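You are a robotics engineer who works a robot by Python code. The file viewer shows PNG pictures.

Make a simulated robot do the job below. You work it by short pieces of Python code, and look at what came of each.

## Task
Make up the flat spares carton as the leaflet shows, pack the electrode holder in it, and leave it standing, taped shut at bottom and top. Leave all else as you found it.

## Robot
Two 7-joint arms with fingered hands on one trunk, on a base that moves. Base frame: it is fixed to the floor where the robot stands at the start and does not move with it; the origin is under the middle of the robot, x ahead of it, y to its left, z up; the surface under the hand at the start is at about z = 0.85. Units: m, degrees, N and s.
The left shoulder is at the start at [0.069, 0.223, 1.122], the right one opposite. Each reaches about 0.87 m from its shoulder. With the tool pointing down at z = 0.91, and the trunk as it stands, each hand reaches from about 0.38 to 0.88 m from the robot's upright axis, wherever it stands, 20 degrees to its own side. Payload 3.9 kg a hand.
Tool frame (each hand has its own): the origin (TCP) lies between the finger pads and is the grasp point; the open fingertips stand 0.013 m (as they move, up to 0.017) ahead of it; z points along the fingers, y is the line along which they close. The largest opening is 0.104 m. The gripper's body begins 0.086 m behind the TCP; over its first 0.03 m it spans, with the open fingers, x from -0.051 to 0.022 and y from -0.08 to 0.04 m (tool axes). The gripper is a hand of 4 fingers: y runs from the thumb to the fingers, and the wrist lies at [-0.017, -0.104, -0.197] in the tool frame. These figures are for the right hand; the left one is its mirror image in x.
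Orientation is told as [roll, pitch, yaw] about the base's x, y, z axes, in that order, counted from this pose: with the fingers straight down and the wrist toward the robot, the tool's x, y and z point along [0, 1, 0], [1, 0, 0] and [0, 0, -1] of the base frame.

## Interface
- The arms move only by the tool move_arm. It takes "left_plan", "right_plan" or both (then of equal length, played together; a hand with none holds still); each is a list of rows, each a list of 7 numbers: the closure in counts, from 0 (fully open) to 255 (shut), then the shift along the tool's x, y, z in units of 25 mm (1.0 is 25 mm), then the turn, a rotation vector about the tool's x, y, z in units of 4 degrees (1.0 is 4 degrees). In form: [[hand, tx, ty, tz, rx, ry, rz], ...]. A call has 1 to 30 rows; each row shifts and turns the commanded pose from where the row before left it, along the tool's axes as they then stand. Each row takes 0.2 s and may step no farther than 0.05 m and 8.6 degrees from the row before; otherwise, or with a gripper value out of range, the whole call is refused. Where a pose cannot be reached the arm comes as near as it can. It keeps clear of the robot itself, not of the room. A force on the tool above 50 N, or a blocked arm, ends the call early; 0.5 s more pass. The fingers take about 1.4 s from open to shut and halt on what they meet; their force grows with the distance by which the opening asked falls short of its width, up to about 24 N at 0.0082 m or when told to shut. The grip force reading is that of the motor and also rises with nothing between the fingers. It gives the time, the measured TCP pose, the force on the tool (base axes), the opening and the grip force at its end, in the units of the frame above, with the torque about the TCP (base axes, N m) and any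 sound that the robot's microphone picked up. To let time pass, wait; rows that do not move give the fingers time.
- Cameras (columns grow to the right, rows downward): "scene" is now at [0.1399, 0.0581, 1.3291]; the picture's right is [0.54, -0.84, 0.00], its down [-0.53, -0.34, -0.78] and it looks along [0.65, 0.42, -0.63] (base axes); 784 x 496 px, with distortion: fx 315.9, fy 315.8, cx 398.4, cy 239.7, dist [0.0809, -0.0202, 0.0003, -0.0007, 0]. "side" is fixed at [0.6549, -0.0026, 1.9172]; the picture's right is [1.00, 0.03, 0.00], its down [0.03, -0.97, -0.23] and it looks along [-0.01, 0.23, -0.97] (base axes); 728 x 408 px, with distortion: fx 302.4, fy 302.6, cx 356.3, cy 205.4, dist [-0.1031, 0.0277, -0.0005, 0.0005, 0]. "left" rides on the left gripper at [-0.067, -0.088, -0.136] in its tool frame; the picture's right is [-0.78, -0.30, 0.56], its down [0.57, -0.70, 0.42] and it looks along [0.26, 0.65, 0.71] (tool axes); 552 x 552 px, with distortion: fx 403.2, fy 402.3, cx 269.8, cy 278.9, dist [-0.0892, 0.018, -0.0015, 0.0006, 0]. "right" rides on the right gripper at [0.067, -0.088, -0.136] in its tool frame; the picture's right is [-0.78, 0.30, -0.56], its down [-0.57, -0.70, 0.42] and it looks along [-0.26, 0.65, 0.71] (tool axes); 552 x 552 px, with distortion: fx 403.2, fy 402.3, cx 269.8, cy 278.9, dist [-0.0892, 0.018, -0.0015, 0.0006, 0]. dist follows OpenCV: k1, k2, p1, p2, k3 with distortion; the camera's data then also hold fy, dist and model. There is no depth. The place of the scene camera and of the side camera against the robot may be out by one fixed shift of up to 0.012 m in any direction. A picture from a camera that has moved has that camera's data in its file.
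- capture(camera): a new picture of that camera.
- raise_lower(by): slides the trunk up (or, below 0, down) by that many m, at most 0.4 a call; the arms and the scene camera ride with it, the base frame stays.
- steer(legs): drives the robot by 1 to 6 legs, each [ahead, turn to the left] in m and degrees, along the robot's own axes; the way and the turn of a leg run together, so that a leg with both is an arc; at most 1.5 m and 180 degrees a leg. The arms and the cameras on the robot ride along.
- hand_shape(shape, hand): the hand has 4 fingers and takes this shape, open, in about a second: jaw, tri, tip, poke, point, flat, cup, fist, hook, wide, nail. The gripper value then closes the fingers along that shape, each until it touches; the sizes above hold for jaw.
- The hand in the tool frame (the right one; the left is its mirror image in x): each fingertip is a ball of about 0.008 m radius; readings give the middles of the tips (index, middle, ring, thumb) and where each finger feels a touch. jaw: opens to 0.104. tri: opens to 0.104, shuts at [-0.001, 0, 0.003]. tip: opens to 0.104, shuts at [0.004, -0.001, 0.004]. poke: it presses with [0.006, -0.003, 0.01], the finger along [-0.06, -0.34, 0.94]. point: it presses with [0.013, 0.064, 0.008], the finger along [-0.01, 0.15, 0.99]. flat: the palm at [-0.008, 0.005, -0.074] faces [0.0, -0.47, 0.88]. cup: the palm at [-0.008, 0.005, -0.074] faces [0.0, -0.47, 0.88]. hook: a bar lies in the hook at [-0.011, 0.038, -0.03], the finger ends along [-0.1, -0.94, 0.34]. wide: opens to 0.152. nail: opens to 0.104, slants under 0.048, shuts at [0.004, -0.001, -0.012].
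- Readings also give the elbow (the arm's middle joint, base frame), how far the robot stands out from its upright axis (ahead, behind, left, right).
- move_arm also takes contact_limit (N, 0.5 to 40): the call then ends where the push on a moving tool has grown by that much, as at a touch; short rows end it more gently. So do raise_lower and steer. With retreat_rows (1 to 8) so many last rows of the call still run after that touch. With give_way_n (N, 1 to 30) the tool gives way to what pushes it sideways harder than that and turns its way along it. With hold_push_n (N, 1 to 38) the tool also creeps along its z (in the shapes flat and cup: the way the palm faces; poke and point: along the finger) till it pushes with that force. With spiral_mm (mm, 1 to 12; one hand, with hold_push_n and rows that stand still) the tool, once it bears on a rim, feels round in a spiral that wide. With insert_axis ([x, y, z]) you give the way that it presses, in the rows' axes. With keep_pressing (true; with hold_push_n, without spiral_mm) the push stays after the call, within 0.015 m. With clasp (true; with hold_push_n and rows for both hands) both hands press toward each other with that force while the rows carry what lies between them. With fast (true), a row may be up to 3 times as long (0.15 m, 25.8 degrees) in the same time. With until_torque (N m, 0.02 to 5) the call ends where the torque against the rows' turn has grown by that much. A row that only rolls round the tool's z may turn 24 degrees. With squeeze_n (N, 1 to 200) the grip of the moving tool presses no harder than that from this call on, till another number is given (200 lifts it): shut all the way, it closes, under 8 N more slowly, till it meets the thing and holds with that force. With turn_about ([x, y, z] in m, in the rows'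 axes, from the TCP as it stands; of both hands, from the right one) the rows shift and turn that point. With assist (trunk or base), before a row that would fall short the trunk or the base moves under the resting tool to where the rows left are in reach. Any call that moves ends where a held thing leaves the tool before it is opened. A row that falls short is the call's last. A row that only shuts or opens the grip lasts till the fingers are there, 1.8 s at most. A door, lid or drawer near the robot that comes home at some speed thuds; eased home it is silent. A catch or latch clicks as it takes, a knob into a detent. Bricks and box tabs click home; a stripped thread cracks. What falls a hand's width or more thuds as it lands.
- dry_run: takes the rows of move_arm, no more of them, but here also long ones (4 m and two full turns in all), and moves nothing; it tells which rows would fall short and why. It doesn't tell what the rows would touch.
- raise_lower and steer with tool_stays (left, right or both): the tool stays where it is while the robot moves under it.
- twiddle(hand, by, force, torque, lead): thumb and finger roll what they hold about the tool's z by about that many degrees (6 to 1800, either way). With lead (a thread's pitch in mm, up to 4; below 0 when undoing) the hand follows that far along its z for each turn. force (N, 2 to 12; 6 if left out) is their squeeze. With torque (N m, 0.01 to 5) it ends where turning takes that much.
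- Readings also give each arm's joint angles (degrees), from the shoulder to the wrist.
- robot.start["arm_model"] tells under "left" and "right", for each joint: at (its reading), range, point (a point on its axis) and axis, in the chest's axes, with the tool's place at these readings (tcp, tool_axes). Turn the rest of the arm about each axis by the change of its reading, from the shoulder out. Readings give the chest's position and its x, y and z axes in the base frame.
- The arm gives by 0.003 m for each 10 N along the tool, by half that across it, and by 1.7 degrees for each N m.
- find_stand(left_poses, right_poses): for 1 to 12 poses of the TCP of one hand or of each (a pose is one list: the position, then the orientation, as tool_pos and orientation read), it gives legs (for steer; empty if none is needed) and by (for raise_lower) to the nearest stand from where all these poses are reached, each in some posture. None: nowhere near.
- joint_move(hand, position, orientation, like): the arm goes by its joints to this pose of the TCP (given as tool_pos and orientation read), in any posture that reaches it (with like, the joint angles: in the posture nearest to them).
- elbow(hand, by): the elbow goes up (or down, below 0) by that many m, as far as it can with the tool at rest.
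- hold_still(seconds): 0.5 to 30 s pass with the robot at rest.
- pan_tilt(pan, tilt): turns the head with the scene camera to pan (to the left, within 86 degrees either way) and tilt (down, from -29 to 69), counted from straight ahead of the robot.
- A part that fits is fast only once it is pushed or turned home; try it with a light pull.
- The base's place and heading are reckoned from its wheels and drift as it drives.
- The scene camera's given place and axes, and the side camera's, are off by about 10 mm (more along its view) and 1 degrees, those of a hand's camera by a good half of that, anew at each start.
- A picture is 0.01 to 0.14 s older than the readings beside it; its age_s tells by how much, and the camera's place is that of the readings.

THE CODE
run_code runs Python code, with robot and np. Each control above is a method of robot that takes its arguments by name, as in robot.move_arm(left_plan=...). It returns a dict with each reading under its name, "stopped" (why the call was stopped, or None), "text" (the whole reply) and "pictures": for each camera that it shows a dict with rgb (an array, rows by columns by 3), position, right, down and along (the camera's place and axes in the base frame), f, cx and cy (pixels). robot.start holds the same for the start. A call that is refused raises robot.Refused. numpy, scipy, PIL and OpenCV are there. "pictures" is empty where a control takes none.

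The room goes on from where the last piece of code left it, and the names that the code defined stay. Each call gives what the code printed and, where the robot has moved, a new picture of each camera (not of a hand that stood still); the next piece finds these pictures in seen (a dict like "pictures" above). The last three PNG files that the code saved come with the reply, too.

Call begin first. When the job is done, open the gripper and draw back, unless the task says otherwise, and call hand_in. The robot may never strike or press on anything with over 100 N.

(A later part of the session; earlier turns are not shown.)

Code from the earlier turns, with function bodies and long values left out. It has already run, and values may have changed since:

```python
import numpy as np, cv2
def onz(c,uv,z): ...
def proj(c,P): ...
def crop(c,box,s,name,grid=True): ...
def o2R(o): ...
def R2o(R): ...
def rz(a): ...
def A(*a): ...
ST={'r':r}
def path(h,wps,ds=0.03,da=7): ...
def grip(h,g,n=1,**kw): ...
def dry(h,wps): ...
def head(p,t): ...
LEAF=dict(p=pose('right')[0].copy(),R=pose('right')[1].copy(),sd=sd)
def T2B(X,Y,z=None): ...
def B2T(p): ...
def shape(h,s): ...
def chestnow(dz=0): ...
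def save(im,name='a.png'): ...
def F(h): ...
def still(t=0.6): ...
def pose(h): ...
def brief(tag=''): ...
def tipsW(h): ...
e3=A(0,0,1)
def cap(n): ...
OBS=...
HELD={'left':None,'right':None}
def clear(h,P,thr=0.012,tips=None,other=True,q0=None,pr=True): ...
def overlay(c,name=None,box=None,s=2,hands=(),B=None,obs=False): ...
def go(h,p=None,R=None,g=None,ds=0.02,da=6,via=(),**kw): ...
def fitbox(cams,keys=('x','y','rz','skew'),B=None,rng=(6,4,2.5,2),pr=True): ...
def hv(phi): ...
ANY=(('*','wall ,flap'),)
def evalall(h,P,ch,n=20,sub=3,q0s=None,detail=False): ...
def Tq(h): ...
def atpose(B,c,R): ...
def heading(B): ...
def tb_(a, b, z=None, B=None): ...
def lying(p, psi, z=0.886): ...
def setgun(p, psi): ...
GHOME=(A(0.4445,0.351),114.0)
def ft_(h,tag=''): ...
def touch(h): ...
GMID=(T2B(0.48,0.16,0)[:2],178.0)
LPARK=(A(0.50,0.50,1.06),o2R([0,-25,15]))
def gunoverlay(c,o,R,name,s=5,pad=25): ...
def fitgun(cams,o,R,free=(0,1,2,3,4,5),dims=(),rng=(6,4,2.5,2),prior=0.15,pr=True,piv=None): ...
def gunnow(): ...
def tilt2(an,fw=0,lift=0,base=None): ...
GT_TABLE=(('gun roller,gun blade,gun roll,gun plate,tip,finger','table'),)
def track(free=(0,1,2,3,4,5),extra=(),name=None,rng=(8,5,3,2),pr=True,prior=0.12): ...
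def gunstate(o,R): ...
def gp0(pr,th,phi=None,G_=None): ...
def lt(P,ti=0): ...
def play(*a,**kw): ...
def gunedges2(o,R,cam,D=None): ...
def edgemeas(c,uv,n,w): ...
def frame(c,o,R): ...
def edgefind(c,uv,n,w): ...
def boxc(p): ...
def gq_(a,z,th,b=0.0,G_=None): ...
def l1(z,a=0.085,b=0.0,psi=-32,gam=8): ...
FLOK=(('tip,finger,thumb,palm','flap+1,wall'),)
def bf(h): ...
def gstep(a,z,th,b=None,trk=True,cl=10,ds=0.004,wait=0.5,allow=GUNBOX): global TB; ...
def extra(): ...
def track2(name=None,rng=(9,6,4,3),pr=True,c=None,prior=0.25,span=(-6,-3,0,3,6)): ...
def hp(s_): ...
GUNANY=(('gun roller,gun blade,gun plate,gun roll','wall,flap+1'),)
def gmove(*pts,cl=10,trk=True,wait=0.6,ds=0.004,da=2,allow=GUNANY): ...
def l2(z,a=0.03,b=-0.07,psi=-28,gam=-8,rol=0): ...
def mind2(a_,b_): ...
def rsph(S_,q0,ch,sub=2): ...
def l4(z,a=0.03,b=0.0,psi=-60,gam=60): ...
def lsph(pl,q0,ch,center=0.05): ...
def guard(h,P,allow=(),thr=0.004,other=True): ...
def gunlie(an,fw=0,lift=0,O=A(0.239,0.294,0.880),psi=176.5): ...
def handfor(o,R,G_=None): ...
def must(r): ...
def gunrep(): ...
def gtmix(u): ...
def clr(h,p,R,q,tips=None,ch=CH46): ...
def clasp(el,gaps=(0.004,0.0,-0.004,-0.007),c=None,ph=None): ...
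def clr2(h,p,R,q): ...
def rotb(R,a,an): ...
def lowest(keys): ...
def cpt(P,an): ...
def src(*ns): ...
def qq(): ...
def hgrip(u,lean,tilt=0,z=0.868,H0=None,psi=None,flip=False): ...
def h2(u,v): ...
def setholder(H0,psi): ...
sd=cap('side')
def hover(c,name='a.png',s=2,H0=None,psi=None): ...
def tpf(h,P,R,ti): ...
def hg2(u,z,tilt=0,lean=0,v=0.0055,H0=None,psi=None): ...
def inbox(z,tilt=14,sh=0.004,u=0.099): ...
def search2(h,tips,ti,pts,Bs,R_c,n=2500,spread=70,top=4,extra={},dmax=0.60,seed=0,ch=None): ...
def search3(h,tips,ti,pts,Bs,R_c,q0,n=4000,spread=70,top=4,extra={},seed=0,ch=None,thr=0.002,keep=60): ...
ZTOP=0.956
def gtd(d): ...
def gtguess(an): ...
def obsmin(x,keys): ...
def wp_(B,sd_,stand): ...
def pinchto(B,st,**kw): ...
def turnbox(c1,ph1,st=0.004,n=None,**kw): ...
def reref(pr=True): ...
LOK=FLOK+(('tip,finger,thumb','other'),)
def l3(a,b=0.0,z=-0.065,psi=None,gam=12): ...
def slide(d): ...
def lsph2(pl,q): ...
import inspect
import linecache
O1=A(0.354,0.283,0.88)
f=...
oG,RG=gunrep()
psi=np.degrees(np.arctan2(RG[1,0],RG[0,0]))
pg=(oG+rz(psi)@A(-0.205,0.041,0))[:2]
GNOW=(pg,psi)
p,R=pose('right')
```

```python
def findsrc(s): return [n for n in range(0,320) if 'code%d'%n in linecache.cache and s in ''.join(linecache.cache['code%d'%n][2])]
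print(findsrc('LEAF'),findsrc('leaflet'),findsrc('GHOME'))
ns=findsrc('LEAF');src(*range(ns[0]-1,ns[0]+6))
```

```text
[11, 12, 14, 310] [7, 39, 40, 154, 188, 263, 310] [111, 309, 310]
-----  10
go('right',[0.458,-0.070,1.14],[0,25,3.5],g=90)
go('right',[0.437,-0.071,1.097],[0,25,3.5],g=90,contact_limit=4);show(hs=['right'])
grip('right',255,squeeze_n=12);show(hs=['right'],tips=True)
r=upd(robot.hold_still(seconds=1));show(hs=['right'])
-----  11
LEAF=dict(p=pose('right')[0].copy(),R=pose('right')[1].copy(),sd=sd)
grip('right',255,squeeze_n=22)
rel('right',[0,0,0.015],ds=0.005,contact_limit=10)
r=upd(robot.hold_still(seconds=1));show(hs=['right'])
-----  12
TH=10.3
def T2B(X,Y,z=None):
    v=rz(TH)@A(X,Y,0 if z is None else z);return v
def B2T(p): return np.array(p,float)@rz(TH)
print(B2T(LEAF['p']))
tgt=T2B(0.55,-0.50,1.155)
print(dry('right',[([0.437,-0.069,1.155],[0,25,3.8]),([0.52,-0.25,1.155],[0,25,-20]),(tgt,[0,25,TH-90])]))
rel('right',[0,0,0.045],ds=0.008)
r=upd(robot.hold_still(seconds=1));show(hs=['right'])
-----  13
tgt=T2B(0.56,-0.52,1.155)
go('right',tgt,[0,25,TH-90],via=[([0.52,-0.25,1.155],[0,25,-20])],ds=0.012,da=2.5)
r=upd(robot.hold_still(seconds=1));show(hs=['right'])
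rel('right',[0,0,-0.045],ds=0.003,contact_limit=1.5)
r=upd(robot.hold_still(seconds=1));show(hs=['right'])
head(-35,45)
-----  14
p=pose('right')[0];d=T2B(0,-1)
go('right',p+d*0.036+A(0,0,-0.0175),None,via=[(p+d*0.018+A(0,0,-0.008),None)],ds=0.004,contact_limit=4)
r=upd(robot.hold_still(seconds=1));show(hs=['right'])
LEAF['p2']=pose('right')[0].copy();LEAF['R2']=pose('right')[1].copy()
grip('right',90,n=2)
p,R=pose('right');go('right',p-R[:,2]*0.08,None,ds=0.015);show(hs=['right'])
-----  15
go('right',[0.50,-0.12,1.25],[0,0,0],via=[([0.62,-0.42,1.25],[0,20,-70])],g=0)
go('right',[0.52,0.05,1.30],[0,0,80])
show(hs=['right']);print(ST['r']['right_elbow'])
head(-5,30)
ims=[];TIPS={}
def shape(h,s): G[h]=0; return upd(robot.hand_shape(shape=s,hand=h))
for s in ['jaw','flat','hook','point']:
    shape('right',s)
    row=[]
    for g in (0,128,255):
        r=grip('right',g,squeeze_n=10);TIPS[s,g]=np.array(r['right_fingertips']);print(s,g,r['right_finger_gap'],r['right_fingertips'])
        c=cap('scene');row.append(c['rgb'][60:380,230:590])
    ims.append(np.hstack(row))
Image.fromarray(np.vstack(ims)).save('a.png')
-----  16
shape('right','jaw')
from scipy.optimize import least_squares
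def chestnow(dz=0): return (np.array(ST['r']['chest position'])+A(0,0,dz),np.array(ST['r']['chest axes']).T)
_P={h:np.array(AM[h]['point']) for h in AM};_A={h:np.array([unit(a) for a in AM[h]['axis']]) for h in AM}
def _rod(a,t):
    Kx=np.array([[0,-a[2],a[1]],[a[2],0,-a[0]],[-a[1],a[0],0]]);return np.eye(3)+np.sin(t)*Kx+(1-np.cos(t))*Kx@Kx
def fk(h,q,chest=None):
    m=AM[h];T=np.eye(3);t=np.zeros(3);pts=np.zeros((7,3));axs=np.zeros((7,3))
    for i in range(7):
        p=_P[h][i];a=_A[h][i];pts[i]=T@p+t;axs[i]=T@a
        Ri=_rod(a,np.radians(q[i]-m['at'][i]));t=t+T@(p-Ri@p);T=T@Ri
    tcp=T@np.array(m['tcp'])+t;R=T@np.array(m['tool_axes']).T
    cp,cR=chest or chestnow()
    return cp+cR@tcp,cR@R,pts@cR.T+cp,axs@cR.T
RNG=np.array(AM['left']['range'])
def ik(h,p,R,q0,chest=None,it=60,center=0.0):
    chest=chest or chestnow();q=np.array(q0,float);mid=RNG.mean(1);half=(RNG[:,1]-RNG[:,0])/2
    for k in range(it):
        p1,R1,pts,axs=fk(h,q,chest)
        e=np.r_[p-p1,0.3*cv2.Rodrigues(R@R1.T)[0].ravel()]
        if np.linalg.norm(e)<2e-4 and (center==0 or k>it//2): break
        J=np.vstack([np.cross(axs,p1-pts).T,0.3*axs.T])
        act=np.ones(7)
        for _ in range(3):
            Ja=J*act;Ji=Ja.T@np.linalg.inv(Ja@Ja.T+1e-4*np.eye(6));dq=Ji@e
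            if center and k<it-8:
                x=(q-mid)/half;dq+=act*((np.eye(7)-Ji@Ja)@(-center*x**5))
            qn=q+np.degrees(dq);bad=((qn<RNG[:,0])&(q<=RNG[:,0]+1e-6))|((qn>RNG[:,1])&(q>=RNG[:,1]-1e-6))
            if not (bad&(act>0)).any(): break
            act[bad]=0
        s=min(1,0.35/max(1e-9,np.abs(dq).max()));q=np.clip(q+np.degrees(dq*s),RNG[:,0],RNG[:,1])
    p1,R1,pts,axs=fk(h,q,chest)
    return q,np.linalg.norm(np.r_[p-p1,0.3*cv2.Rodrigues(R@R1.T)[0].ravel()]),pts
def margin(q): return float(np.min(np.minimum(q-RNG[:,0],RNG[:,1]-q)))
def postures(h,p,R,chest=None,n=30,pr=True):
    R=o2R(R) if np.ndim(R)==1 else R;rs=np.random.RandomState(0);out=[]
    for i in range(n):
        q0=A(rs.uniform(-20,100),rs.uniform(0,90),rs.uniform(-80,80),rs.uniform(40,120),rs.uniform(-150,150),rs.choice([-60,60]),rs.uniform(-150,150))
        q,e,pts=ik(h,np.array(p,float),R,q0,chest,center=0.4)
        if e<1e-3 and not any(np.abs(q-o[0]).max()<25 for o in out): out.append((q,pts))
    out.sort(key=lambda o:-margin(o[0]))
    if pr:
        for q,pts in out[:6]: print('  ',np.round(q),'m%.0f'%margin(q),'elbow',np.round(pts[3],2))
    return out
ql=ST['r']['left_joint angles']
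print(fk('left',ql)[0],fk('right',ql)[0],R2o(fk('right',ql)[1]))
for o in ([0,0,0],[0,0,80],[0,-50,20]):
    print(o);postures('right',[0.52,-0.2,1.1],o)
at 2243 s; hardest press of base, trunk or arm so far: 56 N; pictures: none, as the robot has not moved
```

```python
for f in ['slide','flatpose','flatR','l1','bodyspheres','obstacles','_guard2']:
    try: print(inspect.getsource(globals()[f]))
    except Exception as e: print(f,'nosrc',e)
ns=findsrc('slide(');print(ns);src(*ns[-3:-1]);print(OBS['leaflet'],ANY,FLOK,LOK)
crop(cap('side'),(250,330,480,408),5,'a.png')
```

```text
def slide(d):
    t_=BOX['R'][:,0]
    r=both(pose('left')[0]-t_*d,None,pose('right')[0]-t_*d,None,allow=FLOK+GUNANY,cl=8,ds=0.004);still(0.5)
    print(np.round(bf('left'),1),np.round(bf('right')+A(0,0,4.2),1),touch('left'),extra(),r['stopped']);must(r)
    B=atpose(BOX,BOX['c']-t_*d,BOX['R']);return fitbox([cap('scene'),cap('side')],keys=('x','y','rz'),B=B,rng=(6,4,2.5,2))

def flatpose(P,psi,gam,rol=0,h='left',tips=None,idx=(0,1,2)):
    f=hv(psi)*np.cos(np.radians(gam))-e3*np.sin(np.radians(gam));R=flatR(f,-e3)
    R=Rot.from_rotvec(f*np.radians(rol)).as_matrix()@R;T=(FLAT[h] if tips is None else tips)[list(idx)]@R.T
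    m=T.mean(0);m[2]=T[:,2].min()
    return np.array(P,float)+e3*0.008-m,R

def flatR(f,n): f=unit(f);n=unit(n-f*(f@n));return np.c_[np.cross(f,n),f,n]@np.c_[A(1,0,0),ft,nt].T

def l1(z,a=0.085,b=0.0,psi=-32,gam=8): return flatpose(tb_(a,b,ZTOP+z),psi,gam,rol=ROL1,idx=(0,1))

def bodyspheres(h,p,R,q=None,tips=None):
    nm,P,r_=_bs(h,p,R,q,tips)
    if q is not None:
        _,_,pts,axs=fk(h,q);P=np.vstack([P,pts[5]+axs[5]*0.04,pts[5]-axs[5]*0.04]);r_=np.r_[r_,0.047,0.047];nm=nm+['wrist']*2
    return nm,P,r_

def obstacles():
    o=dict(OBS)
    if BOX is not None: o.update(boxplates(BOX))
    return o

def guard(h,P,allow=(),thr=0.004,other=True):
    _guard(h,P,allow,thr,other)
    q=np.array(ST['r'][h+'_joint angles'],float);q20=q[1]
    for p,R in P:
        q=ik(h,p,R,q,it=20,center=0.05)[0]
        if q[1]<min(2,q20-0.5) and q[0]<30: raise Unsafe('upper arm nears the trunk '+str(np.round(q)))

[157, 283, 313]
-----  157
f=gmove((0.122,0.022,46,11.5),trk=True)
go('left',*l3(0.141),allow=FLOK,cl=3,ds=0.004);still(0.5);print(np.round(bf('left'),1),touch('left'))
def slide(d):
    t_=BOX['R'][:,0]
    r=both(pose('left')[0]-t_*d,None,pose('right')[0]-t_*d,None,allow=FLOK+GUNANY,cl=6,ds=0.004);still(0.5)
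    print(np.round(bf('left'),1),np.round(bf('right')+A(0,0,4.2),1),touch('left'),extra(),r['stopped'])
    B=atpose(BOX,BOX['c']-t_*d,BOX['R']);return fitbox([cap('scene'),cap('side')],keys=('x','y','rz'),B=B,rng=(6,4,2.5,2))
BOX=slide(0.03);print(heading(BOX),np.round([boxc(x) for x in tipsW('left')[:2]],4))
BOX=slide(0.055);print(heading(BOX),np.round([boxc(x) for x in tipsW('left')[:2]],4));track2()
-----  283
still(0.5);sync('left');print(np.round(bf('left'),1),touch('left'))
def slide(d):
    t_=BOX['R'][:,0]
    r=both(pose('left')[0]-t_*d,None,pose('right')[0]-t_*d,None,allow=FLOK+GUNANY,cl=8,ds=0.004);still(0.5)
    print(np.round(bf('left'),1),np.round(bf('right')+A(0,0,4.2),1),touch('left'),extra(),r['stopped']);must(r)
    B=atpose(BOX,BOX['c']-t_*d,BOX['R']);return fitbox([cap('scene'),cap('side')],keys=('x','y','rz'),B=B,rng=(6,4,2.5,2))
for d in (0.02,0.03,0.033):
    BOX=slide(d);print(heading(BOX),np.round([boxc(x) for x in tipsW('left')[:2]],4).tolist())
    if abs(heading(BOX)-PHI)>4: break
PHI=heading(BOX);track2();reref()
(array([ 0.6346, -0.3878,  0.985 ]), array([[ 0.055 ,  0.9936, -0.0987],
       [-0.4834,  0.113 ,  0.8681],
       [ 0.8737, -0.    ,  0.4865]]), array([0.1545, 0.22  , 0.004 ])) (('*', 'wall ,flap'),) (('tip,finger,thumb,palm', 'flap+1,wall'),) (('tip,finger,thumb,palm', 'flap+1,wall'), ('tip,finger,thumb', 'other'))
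at 2243 s; hardest press of base, trunk or arm so far: 56 N; pictures: a.png
```

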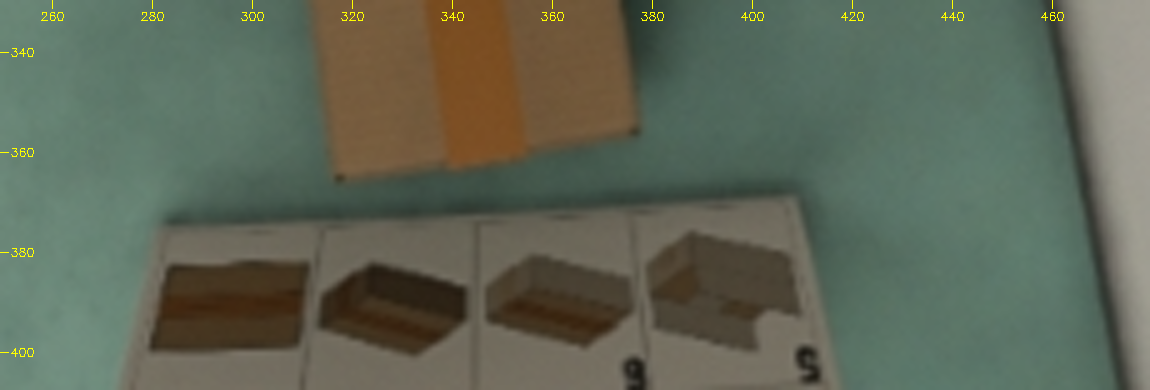

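```python
cs=cap('scene')
print('leaflet foot',np.round(onz(cap('side'),[[282,374.5],[409,368.5]],0.852),4).tolist())
BOX=fitbox([cap('side'),cs],keys=('x','y','rz'),rng=(4,2.5,2));PHI=heading(BOX)
print(qq(),np.round(tipsW('right'),3).tolist(),ST['r']['right_fingertips'])
RP=o2R([0,-8,PHI-90+0])
for rol in (0,8):
  RP=o2R([rol,-8,PHI-90])
  P=[(tb_(-0.165,0,1.05),RP),(tb_(-0.162,0,0.928),RP),(tb_(0.02,0,0.928),RP)]
  print(rol,np.round(RP[:,2],2));evalall('right',P,chestnow(),n=20)
for nm_ in ('LEAF',): print(np.round(LEAF['p2'],4),R2o(LEAF['R2']))
evalall('right',[(LEAF['p2'],LEAF['R2']),(A(0.55,-0.40,1.155),o2R([0,25,-40])),(A(0.45,-0.33,1.155),o2R([0,25,0])),(LEAF['p'],LEAF['R'])],chestnow(),n=20)
```

```text
leaflet foot [[0.4257, -0.3351, 0.852], [0.8423, -0.3036, 0.852]]
box c [ 0.583  -0.2375  0.902 ] skew 0.0 a [-0.007  1.     0.   ] c [0. 0. 1.] n [146, 29] med 0.41 {}
[[18, 96, -64, 93, 34, 13, 54], [71, 4, -86, 72, 84, -46, -19]] [[0.419, 0.278, 0.965], [0.441, 0.28, 0.964], [0.463, 0.284, 0.965], [0.442, 0.192, 0.975]] [[0.0111, 0.0434, 0.0036], [-0.0109, 0.043, 0.0037], [-0.033, 0.0433, 0.0015], [0.0001, -0.0453, 0.0033]]
0 [ 0.14  0.03 -0.99]
[ 22.  55. -32.  99.  37. -47.  29.] [49, 49] [ 19.  26. -43.  87.   2. -47.  45.]
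[ 54.  76. -82. 100.  33. -26.  65.] [49, 55] [ 30.  39. -62.  89.   5. -44.  65.]
[ 17.  19.  -1.  96.  22. -66.  -2.] [44, 37] [ 13.  15. -31.  86.  -1. -49.  30.]
[  74.   75.  -99.   83. -101.   16. -153.] [27, 9] [  59.   48.  -83.   83. -153.   37. -108.]
[  17.   19.   15.   86. -149.   66.  157.] [14, -126] [  11.    8.   -4.   83. -164.   48.  172.]
8 [ 0.11  0.16 -0.98]
[ 20.  53. -27.  97.  49. -46.  22.] [51, 49] [ 17.  26. -39.  88.  12. -43.  39.]
[ 64.  77. -96.  97.  37. -13.  71.] [51, 55] [ 29.  41. -60.  89.  11. -36.  65.]
[ 36.  71. -56.  98.  52. -29.  41.] [50, 55] [ 23.  35. -50.  89.  12. -39.  53.]
[ 18.  19.   3.  94.  31. -68.  -5.] [44, 38] [ 12.  15. -27.  87.  10. -46.  24.]
[  74.   76. -112.   93.   15.   -6.   99.] [48, 55] [ 33.  44. -66.  89.  10. -35.  71.]
[  18.   22.   15.   81. -138.   65.  156.] [17, 2] [  10.   -3.    8.   82. -162.   50.  158.]
[ 0.6504 -0.4367  1.1029] [  0.1  25.1 -79.2]
[ 75.  68. -89.  70.  89. -73.  98.] [39, 13, 8] [ 66.  60. -77. 129.  65. -79.  82.]
[  73.   65.  -84.   45.  -88.   75. -105.] [41, 14, 29] [  79.   60.  -84.  109. -102.   70. -115.]
[ 59.  64. -61.  69.  73. -84.  96.] [34, 13, 8] [ 65.  60. -76. 129.  64. -80.  82.]
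[ 69.   6.  71.  46. -59. -87.  47.] [9, 0, -1401] [119. -23. 147.  84. -91. -73. -40.]
[  70.    3.   83.   68.  114.   88. -154.] [-363, -1791, -1364] [   9.  -10.  -12.  119.  164.  115. -172.]
[ 45.  48. -25.  64.  45. -98.  87.] [21, 13, 9] [ 63.  59. -74. 129.  63. -81.  81.]
at 2243 s; hardest press of base, trunk or arm so far: 56 N; pictures: none, as the robot has not moved
```

```python
RP=o2R([8,-8,PHI-90-7])
W=[(A(0.46,0.20,1.08),o2R([0,0,85])),(A(0.54,-0.05,1.10),o2R([4,-4,35])),(tb_(-0.160,0,1.04),RP)]
print(dry('right',W).split('\n')[0]);w=clear('right',path('right',W+[(tb_(-0.160,0,0.927),RP)],0.02,6),thr=0.04)
must(go('right',*W[-1],via=W[:-1],cl=None));still(0.5);print(qq(),np.round([boxc(x) for x in tipsW('right')],4).tolist())
overlay(cap('right'),'a.png',s=2,obs=True)
```

```text
every row is in reach
clear right n 40 margin 23 err 0.000 q [ 27.  54. -55.  81.  28. -24.  54.] {('tip', 'wall a-'): (0.011, 39), ('tip', 'flap+1 a-'): (0.013, 37), ('tip', 'flap+1 b+'): (0.018, 37), ('thumb', 'wall a-'): (0.009, 39), ('thumb', 'flap+1 a-'): (0.01, 39), ('thumb', 'flap+1 b+'): (0.015, 39), ('tip', 'flap+1 b-'): (0.019, 38), ('finger', 'leaflet'): (0.021, 39), ('tip', 'leaflet'): (0.016, 39), ('finger', 'wall a-'): (0.013, 39), ('finger', 'flap+1 a-'): (0.015, 39), ('finger', 'flap+1 b-'): (0.02, 39), ('finger', 'wall b-'): (0.035, 39), ('palm', 'leaflet'): (0.034, 39), ('thumb', 'wall b+'): (0.038, 39), ('thumb', 'flap+1 b-'): (0.04, 39)}
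[[18, 96, -64, 93, 34, 13, 53], [39, 72, -64, 99, 36, -29, 62]] [[-0.1537, 0.0442, 0.0887], [-0.1753, 0.0417, 0.0856], [-0.1974, 0.0396, 0.0848], [-0.1543, -0.0441, 0.0752]]
at 2252 s; hardest press of base, trunk or arm so far: 56 N; pictures: scene, right, side, a.png
```

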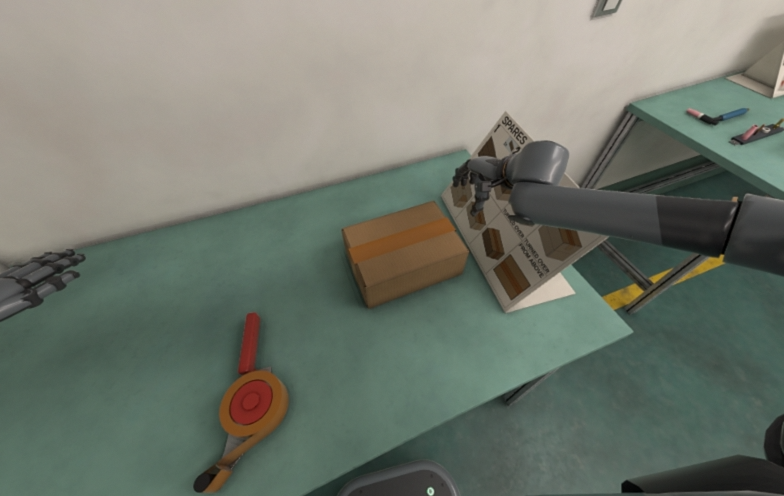

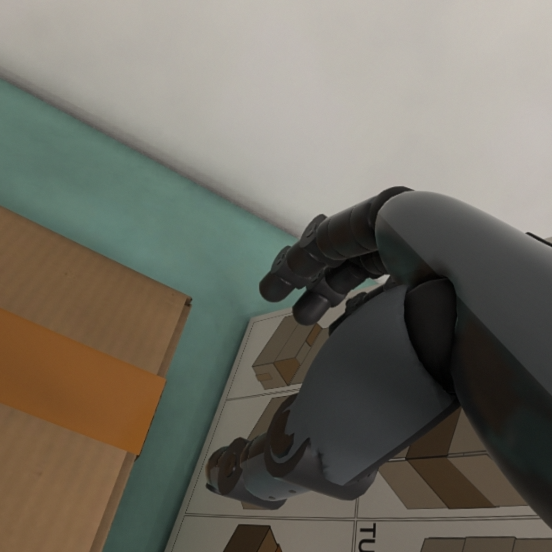

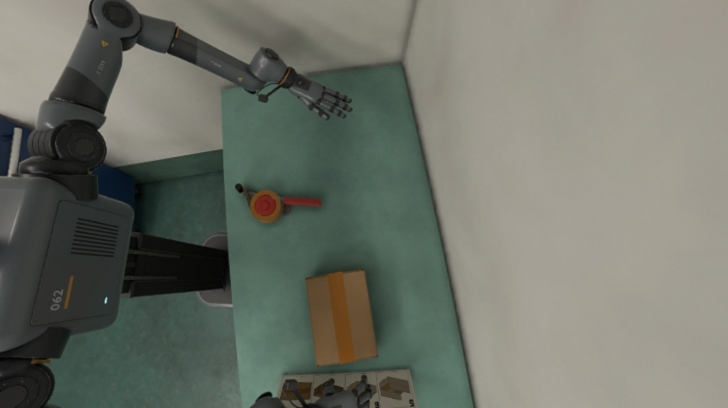

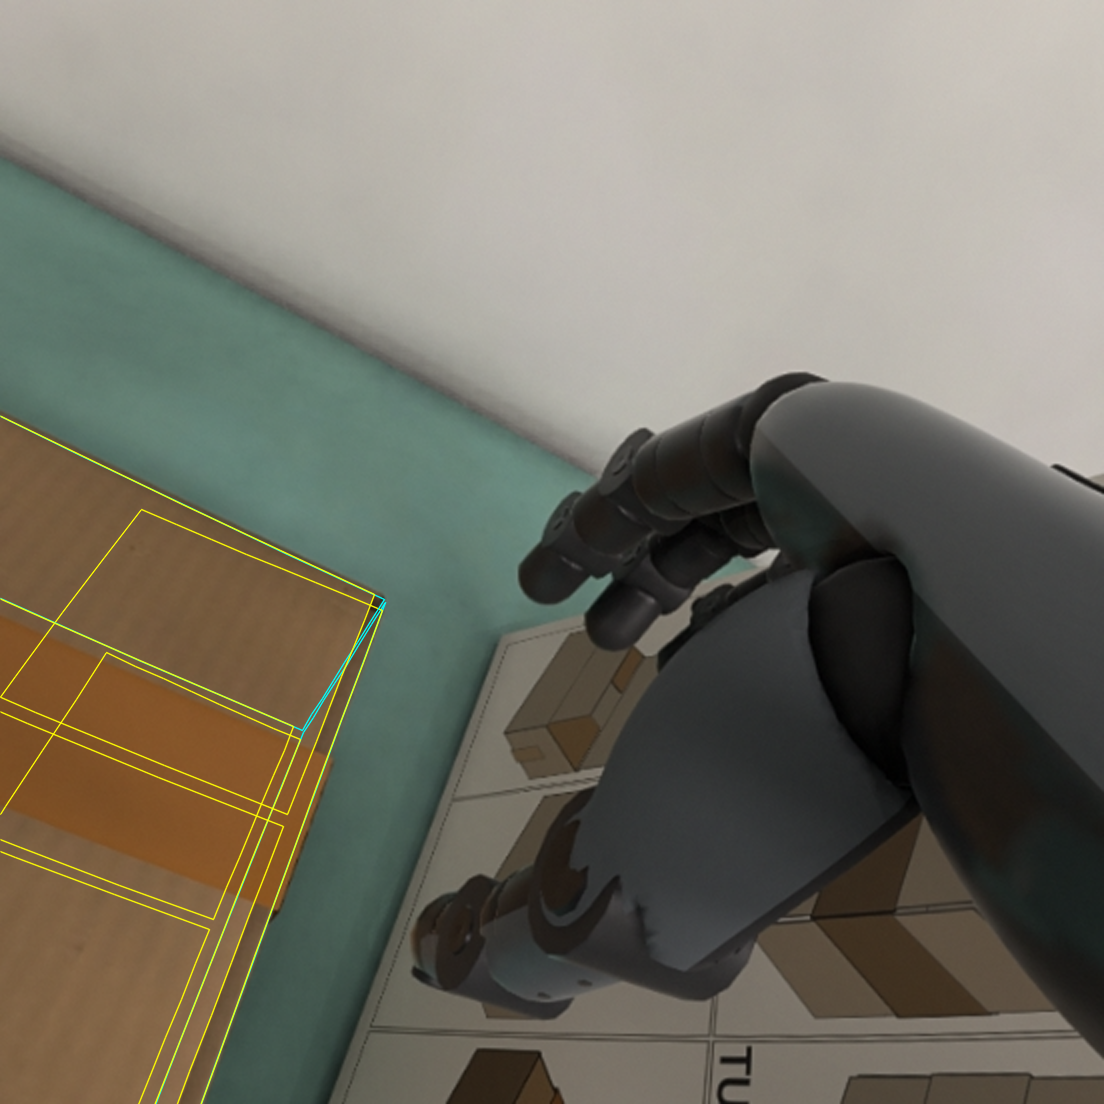

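```python
B0=dict(BOX);t_=BOX['R'][:,0].copy();pS=tb_(-0.160,0,0.928)
must(go('right',pS,RP,cl=2.5,ds=0.008));still(0.5);print(np.round(F('right'),1),touch('right'))
for d in (0.03,0.08,0.13,0.18):
    must(go('right',pS+t_*d,RP,allow=ANY,cl=7,ds=0.005));still(0.5)
    B=atpose(B0,B0['c']+t_*(d-0.012),B0['R']);BOX=fitbox([cap('side'),cap('scene')],keys=('x','y','rz'),B=B,rng=(6,4,2.5,2))
    print(d,np.round(F('right'),1),touch('right'),'%.1f'%heading(BOX),extra())
    if abs(heading(BOX)-PHI)>10: break
print(qq())
```

```text
[ 0.   0.2 -0.3] []
box c [ 0.5831 -0.2247  0.902 ] skew 0.0 a [0. 1. 0.] c [0. 0. 1.] n [141, 122] med 0.46 {}
0.03 [-0.2 -3.2 -0.7] ['right_touch: [[0.0173, 0.0421, 0.0055], -, -, [0.0098, -0.0492, -0.0187]]'] 100.3 []
box c [ 0.5813 -0.1754  0.902 ] skew 0.0 a [0. 1. 0.] c [0. 0. 1.] n [139, 122] med 0.44 {}
0.08 [ 0.1 -3.3  0.3] ['right_touch: [[0.0172, 0.0405, 0.0052], -, -, [0.0101, -0.0457, -0.0192]]'] 100.3 []
box c [ 0.5814 -0.1247  0.902 ] skew 0.0 a [-0.001  1.     0.   ] c [0. 0. 1.] n [137, 132] med 0.48 {}
0.13 [ 0.9 -2.9  0.5] ['right_touch: [[0.0164, 0.0413, 0.0054], -, -, [0.0096, -0.0463, -0.019]]'] 100.3 []
box c [ 0.5809 -0.0748  0.902 ] skew 0.0 a [-0.003  1.     0.   ] c [0. 0. 1.] n [136, 135] med 0.43 {}
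0.18 [ 0.5 -2.4  0.4] ['right_touch: [[0.0173, 0.0419, 0.0045], -, -, [0.0109, -0.0467, -0.0187]]'] 100.5 []
[[18, 96, -64, 93, 34, 13, 54], [29, 41, -61, 89, 5, -41, 75]]
at 2268 s; hardest press of base, trunk or arm so far: 56 N; pictures: scene, right, side
```

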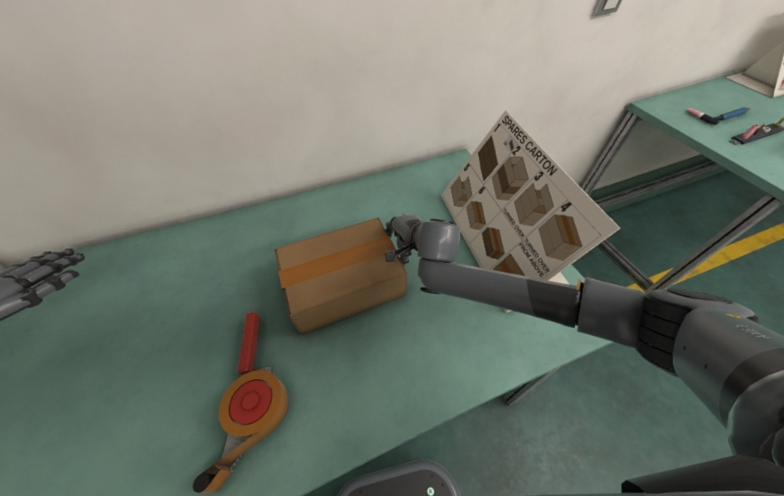

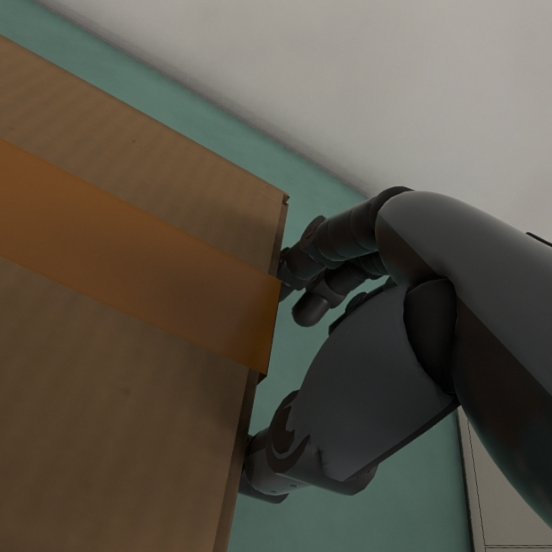

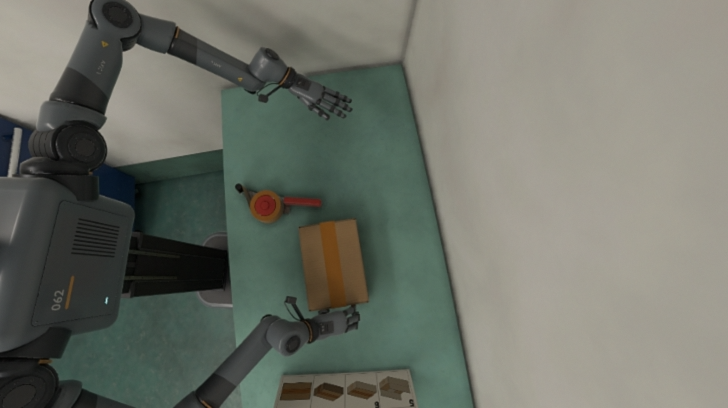

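```python
PHI=heading(BOX);p,R=pose('right')
must(go('right',p-t_*0.03,R,allow=ANY,cl=None,ds=0.008))
RV=o2R([0,-10,72]);pV=T2B(0.67,-0.305,1.0)
W=[(p-t_*0.05+e3*0.07,R),(pV,RV)]
print(dry('right',W).split('\n')[0]);w=clear('right',path('right',W,0.02,6),thr=0.04)
assert all(v[0]>0.01 for v in w.values())
must(go('right',*W[-1],via=W[:-1],cl=None));still(0.5);print(qq())
cr=cap('right');u=proj(cr,tb_(-0.134,0,ZTOP-0.05))[0].astype(int);print(u);crop(cr,(max(0,u[0]-130),max(0,u[1]-130),min(552,u[0]+130),min(552,u[1]+130)),4,'a.png')
```

```text
every row is in reach
clear right n 16 margin 19 err 0.002 q [ 63.  23. -30.  21.  94. -68. -83.] {('finger', 'wall a-'): (0.034, 0), ('tip', 'wall a-'): (0.03, 0), ('thumb', 'wall a-'): (0.029, 0), ('finger', 'flap+1 a-'): (0.035, 0), ('tip', 'flap+1 a-'): (0.032, 0), ('thumb', 'flap+1 a-'): (0.031, 0), ('thumb', 'flap+1 b+'): (0.036, 0), ('tip', 'flap+1 b+'): (0.039, 0), ('finger', 'flap+1 b-'): (0.04, 0), ('tip', 'flap+1 b-'): (0.037, 0)}
[[18, 96, -64, 93, 34, 13, 53], [63, 22, -28, 21, 92, -69, -84]]
[ 27 259]
at 2274 s; hardest press of base, trunk or arm so far: 56 N; pictures: scene, right, side, a.png
```

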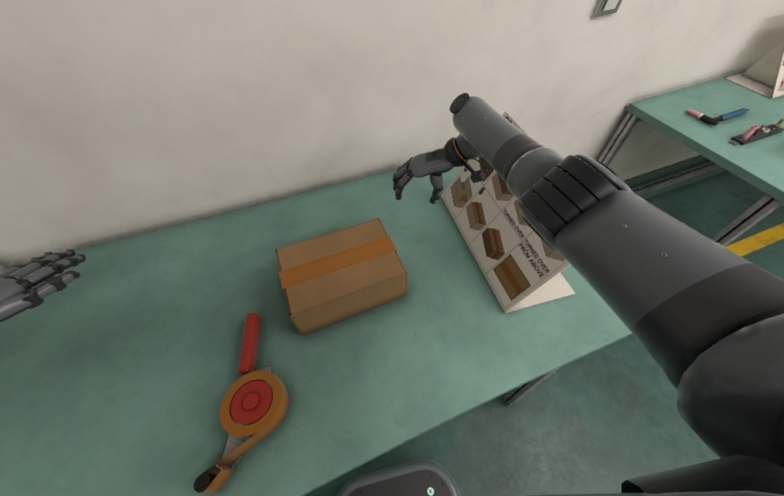

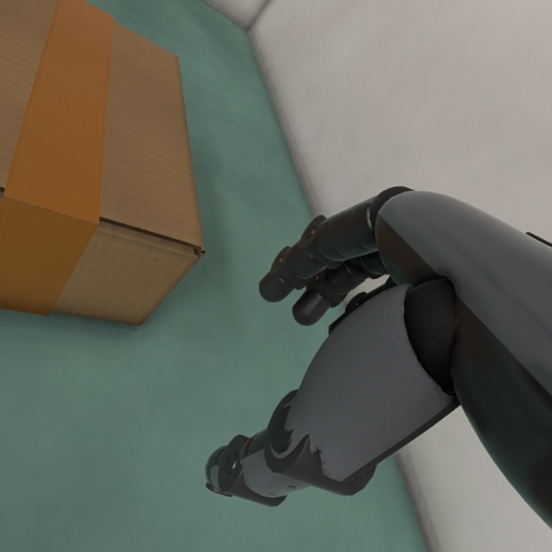

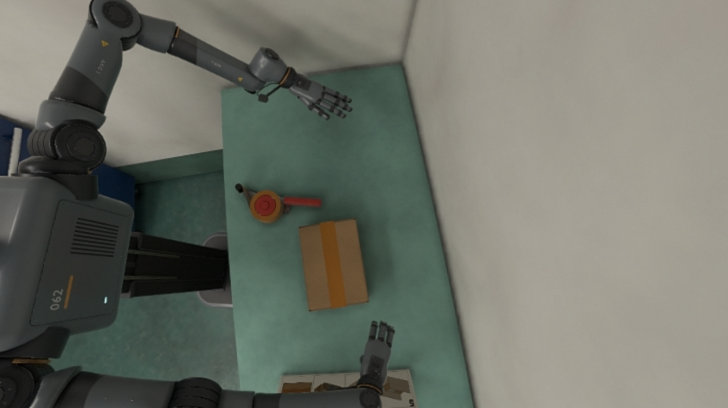

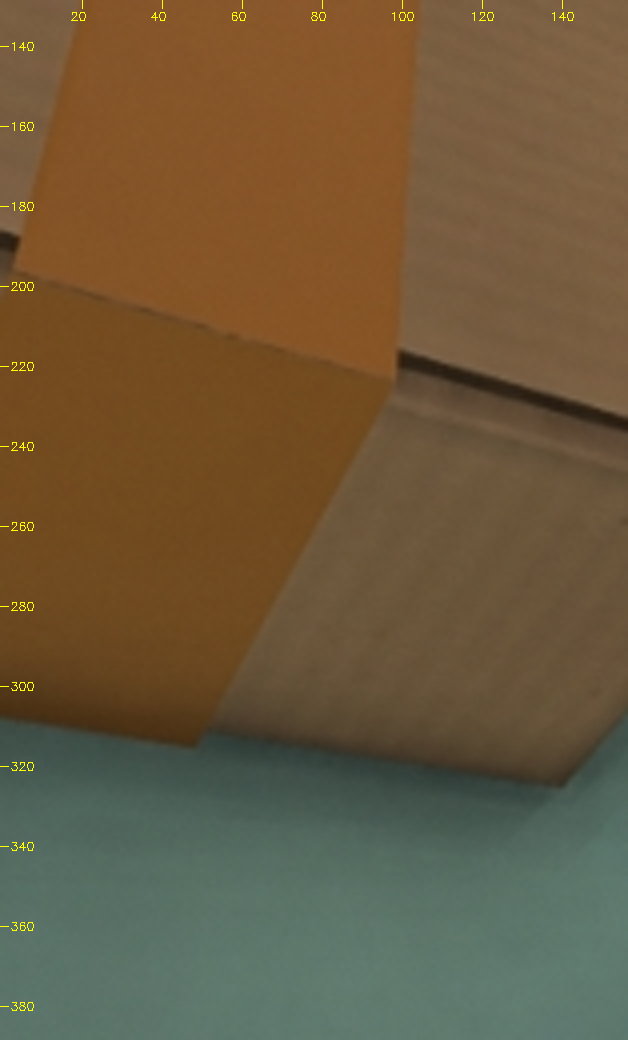

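```python
cs=cap('scene');print('foot rear corner',np.round(onz(cs,[[575,293],[505,313]],0.853),3).tolist())
BOX=fitbox([cap('side'),cs,cap('right')],keys=('x','y','rz'),rng=(4,2.5,2));PHI=heading(BOX)
grip('right',0);n_=hv(PHI-90);RB=o2R([0,-18,PHI-90])
tp_=np.array(ST['r']['right_fingertips'])@RB.T;print(np.round(tp_,3).tolist())
# place the middle finger on the wall's middle
pB=BOX['c']-n_*(0.092+0.008+0.02);pB[2]=0.928;pB=pB-tp_[1];print(np.round(pB,3),np.round(B2T(pB),3))
W=[(T2B(0.55,-0.26,1.06),o2R([0,-12,45])),(pB+e3*0.11,RB)]
print(dry('right',W+[(pB,RB),(pB+n_*0.16,RB)]).split('\n')[0]);w=clear('right',path('right',W+[(pB,RB)],0.02,6),thr=0.04)
assert all(v[0]>0.004 for v in w.values())
must(go('right',*W[-1],via=W[:-1],cl=None));print(qq())
must(go('right',pB,RB,cl=2.5,ds=0.008));still(0.5);print(np.round(F('right'),1),touch('right'),qq())
```

```text
foot rear corner [[0.436, -0.529, 0.853], [0.419, -0.339, 0.853]]
box c [ 0.5818 -0.0751  0.902 ] skew 0.0 a [-0.007  1.     0.   ] c [0. 0. 1.] n [149, 153, 72] med 0.55 {}
[[0.052, 0.022, 0.015], [0.059, 0.0, 0.015], [0.063, -0.024, 0.019], [-0.055, -0.01, -0.02]]
[0.409 0.008 0.913] [ 0.403 -0.065  0.913]
every row is in reach
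clear right n 27 margin 19 err 0.000 q [-12.  17. -55. 101. -50. -46.  68.] {('tip', 'wall b+'): (0.019, 25), ('tip', 'flap+1 b+'): (0.021, 25), ('tip', 'flap+1 a+'): (0.035, 25), ('tip', 'flap+1 a-'): (0.031, 25), ('finger', 'wall b+'): (0.02, 26), ('finger', 'flap+1 b+'): (0.021, 26), ('finger', 'flap+1 a+'): (0.033, 26), ('finger', 'flap+1 a-'): (0.031, 26), ('tip', 'table'): (0.034, 26)}
[[18, 96, -64, 93, 34, 13, 54], [-16, 13, -54, 121, -42, -58, 46]]
[-0.2  0.1  0.3] [] [[18, 97, -64, 93, 34, 13, 54], [-17, 13, -51, 102, -52, -42, 62]]
at 2290 s; hardest press of base, trunk or arm so far: 56 N; pictures: scene, right, side
```

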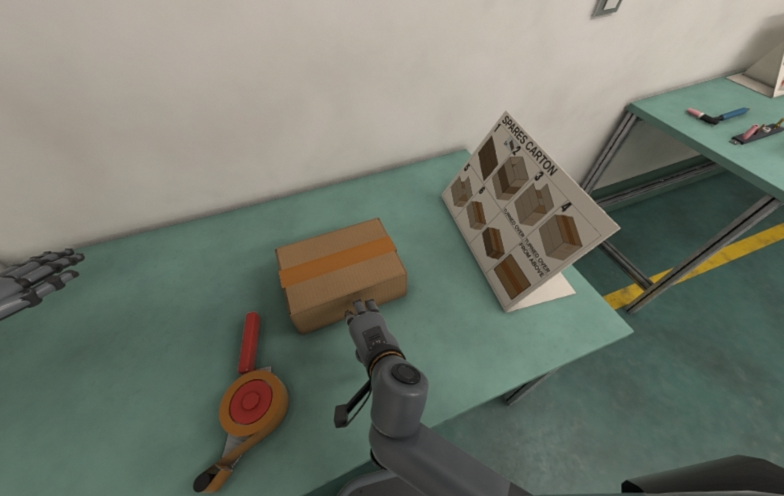

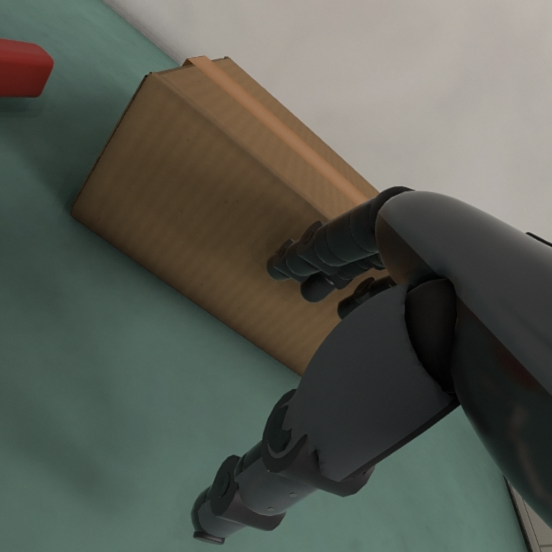

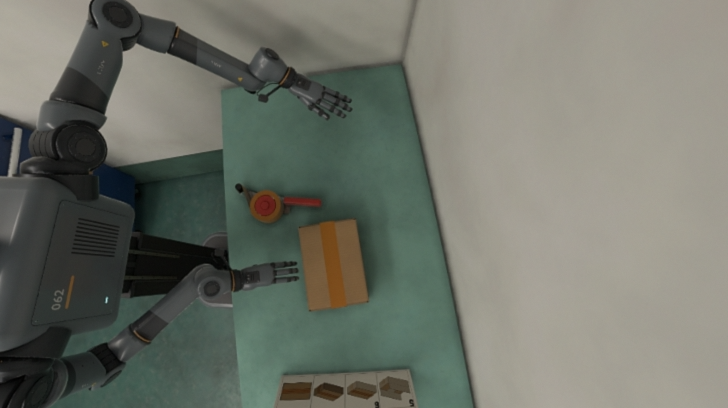

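```python
B0=dict(BOX);dprev=0.02
for d in (0.04,0.08,0.12,0.165):
    must(go('right',pB+n_*d,RB,allow=ANY,cl=7,ds=0.005));still(0.5)
    B=atpose(BOX,BOX['c']+n_*(d-dprev-0.002),BOX['R']);dprev=d;BOX=fitbox([cap('side'),cap('scene')],keys=('x','y','rz'),B=B,rng=(6,4,2.5,2))
    print(d,np.round(F('right'),1),'%.1f'%heading(BOX),extra())
    if abs(heading(BOX)-PHI)>12: break
PHI=heading(BOX);print(qq())
p,R=pose('right');must(go('right',p-n_*0.03,R,allow=ANY,cl=None,ds=0.008));must(go('right',p-n_*0.04+e3*0.14,R,cl=None));still(0.5)
```

```text
box c [ 0.6009 -0.075   0.902 ] skew 0.0 a [-0.014  1.     0.   ] c [0. 0. 1.] n [150, 145] med 0.49 {}
0.04 [-2.8 -0.5 -0.6] 101.1 []
box c [ 0.6413 -0.0739  0.902 ] skew 0.0 a [-0.011  1.     0.   ] c [0. 0. 1.] n [145, 155] med 0.41 {}
0.08 [-2.2 -0.1  0.1] 100.9 []
box c [ 0.6816 -0.0731  0.902 ] skew 0.0 a [-0.035  0.999  0.   ] c [0. 0. 1.] n [148, 152] med 0.49 {}
0.12 [-3.5 -0.1  0.4] 102.3 []
box c [ 0.7264 -0.0717  0.902 ] skew 0.0 a [-0.045  0.999  0.   ] c [0. 0. 1.] n [149, 150] med 0.47 {}
0.165 [-2.9 -0.7 -0.4] 102.9 []
[[18, 96, -64, 93, 34, 13, 54], [17, 12, -54, 78, -31, -45, 70]]
at 2310 s; hardest press of base, trunk or arm so far: 56 N; pictures: scene, right, side
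```

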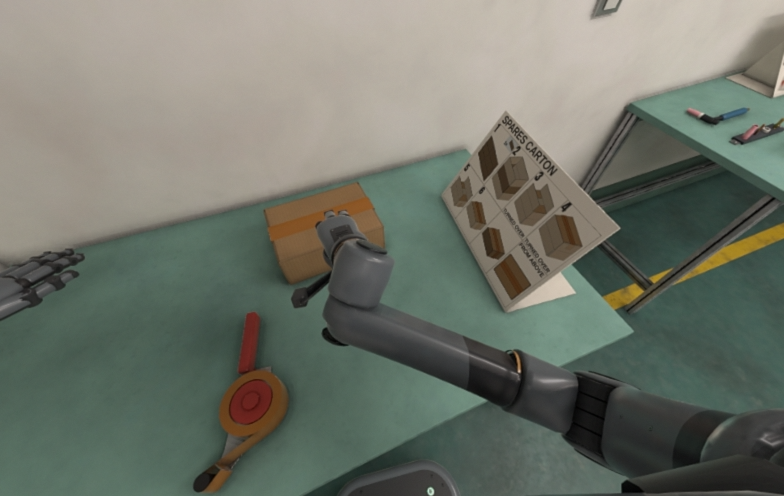

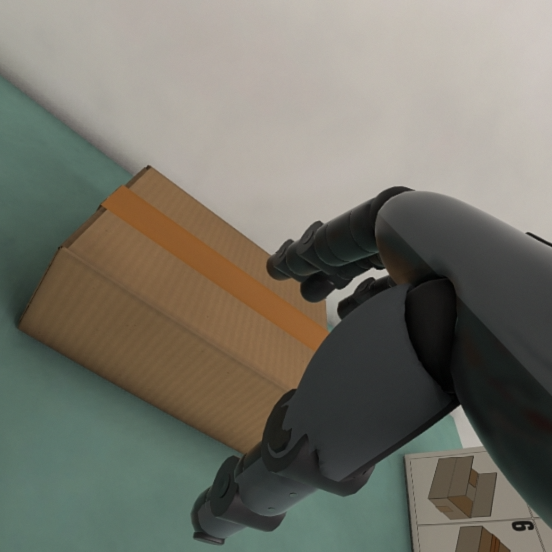

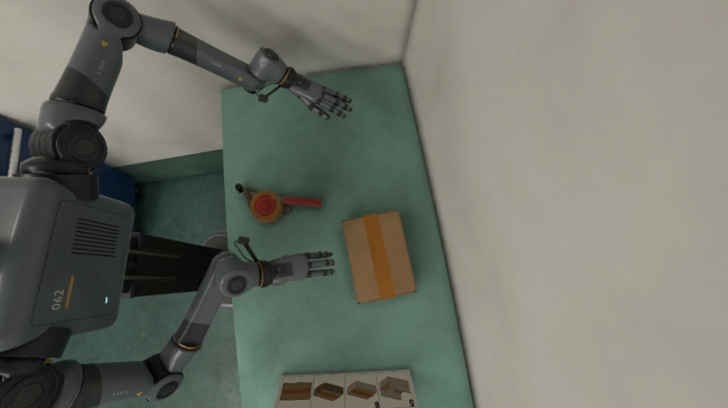

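```python
W=[(A(0.56,-0.20,1.22),o2R([0,-5,0]))]
print(dry('right',W).split('\n')[0]);w=clear('right',path('right',W,0.02,6),thr=0.04)
must(go('right',*W[-1],cl=None));print(qq())
shape('left','jaw');grip('left',70,1,squeeze_n=200);still(0.5)
head(20,58)
P=[lying(*GNOW,z=0.98),lying(*GNOW,z=0.888),lying(GNOW[0]*0.5+GHOME[0]*0.5,146,z=0.888),lying(*GHOME,z=0.888)]
evalall('left',P,chestnow(),n=20)
W=[LPARK,(A(0.48,0.33,1.02),o2R([0,-10,50])),P[0]]
print(dry('left',W+P[1:]));w=clear('left',path('left',W,0.02,6),thr=0.04);w=clear('left',path('left',W+P[1:],0.02,6),thr=-1)
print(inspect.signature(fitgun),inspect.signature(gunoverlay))
cd=cap('side');save(np.hstack([cv2.resize(sd['rgb'][90:260,200:370],None,fx=4,fy=4,interpolation=cv2.INTER_CUBIC),cv2.resize(cd['rgb'][90:260,200:370],None,fx=4,fy=4,interpolation=cv2.INTER_CUBIC)]),'a.png')
save(np.vstack([robot.start['pictures']['scene']['rgb'],np.pad(robot.start['pictures']['side']['rgb'],((0,0),(0,56),(0,0)))]),'b.png')
```

```text
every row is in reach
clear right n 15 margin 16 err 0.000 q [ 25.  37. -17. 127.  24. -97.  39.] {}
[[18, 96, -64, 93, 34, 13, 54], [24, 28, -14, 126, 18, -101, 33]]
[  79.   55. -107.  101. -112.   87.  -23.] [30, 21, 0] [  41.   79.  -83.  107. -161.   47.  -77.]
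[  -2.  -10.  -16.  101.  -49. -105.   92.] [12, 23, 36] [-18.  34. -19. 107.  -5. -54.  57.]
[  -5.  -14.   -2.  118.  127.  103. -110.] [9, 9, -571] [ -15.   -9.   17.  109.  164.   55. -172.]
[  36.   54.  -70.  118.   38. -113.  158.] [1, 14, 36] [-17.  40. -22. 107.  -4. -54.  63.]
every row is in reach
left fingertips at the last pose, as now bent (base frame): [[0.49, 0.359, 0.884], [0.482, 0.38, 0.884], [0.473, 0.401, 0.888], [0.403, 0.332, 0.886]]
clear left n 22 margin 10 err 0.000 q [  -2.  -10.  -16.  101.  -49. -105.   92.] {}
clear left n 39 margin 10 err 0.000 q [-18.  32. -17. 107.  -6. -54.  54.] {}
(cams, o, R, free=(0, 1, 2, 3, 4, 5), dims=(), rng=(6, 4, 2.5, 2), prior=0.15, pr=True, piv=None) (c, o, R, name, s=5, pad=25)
at 2323 s; hardest press of base, trunk or arm so far: 56 N; pictures: scene, right, left, side, a.png, b.png
```

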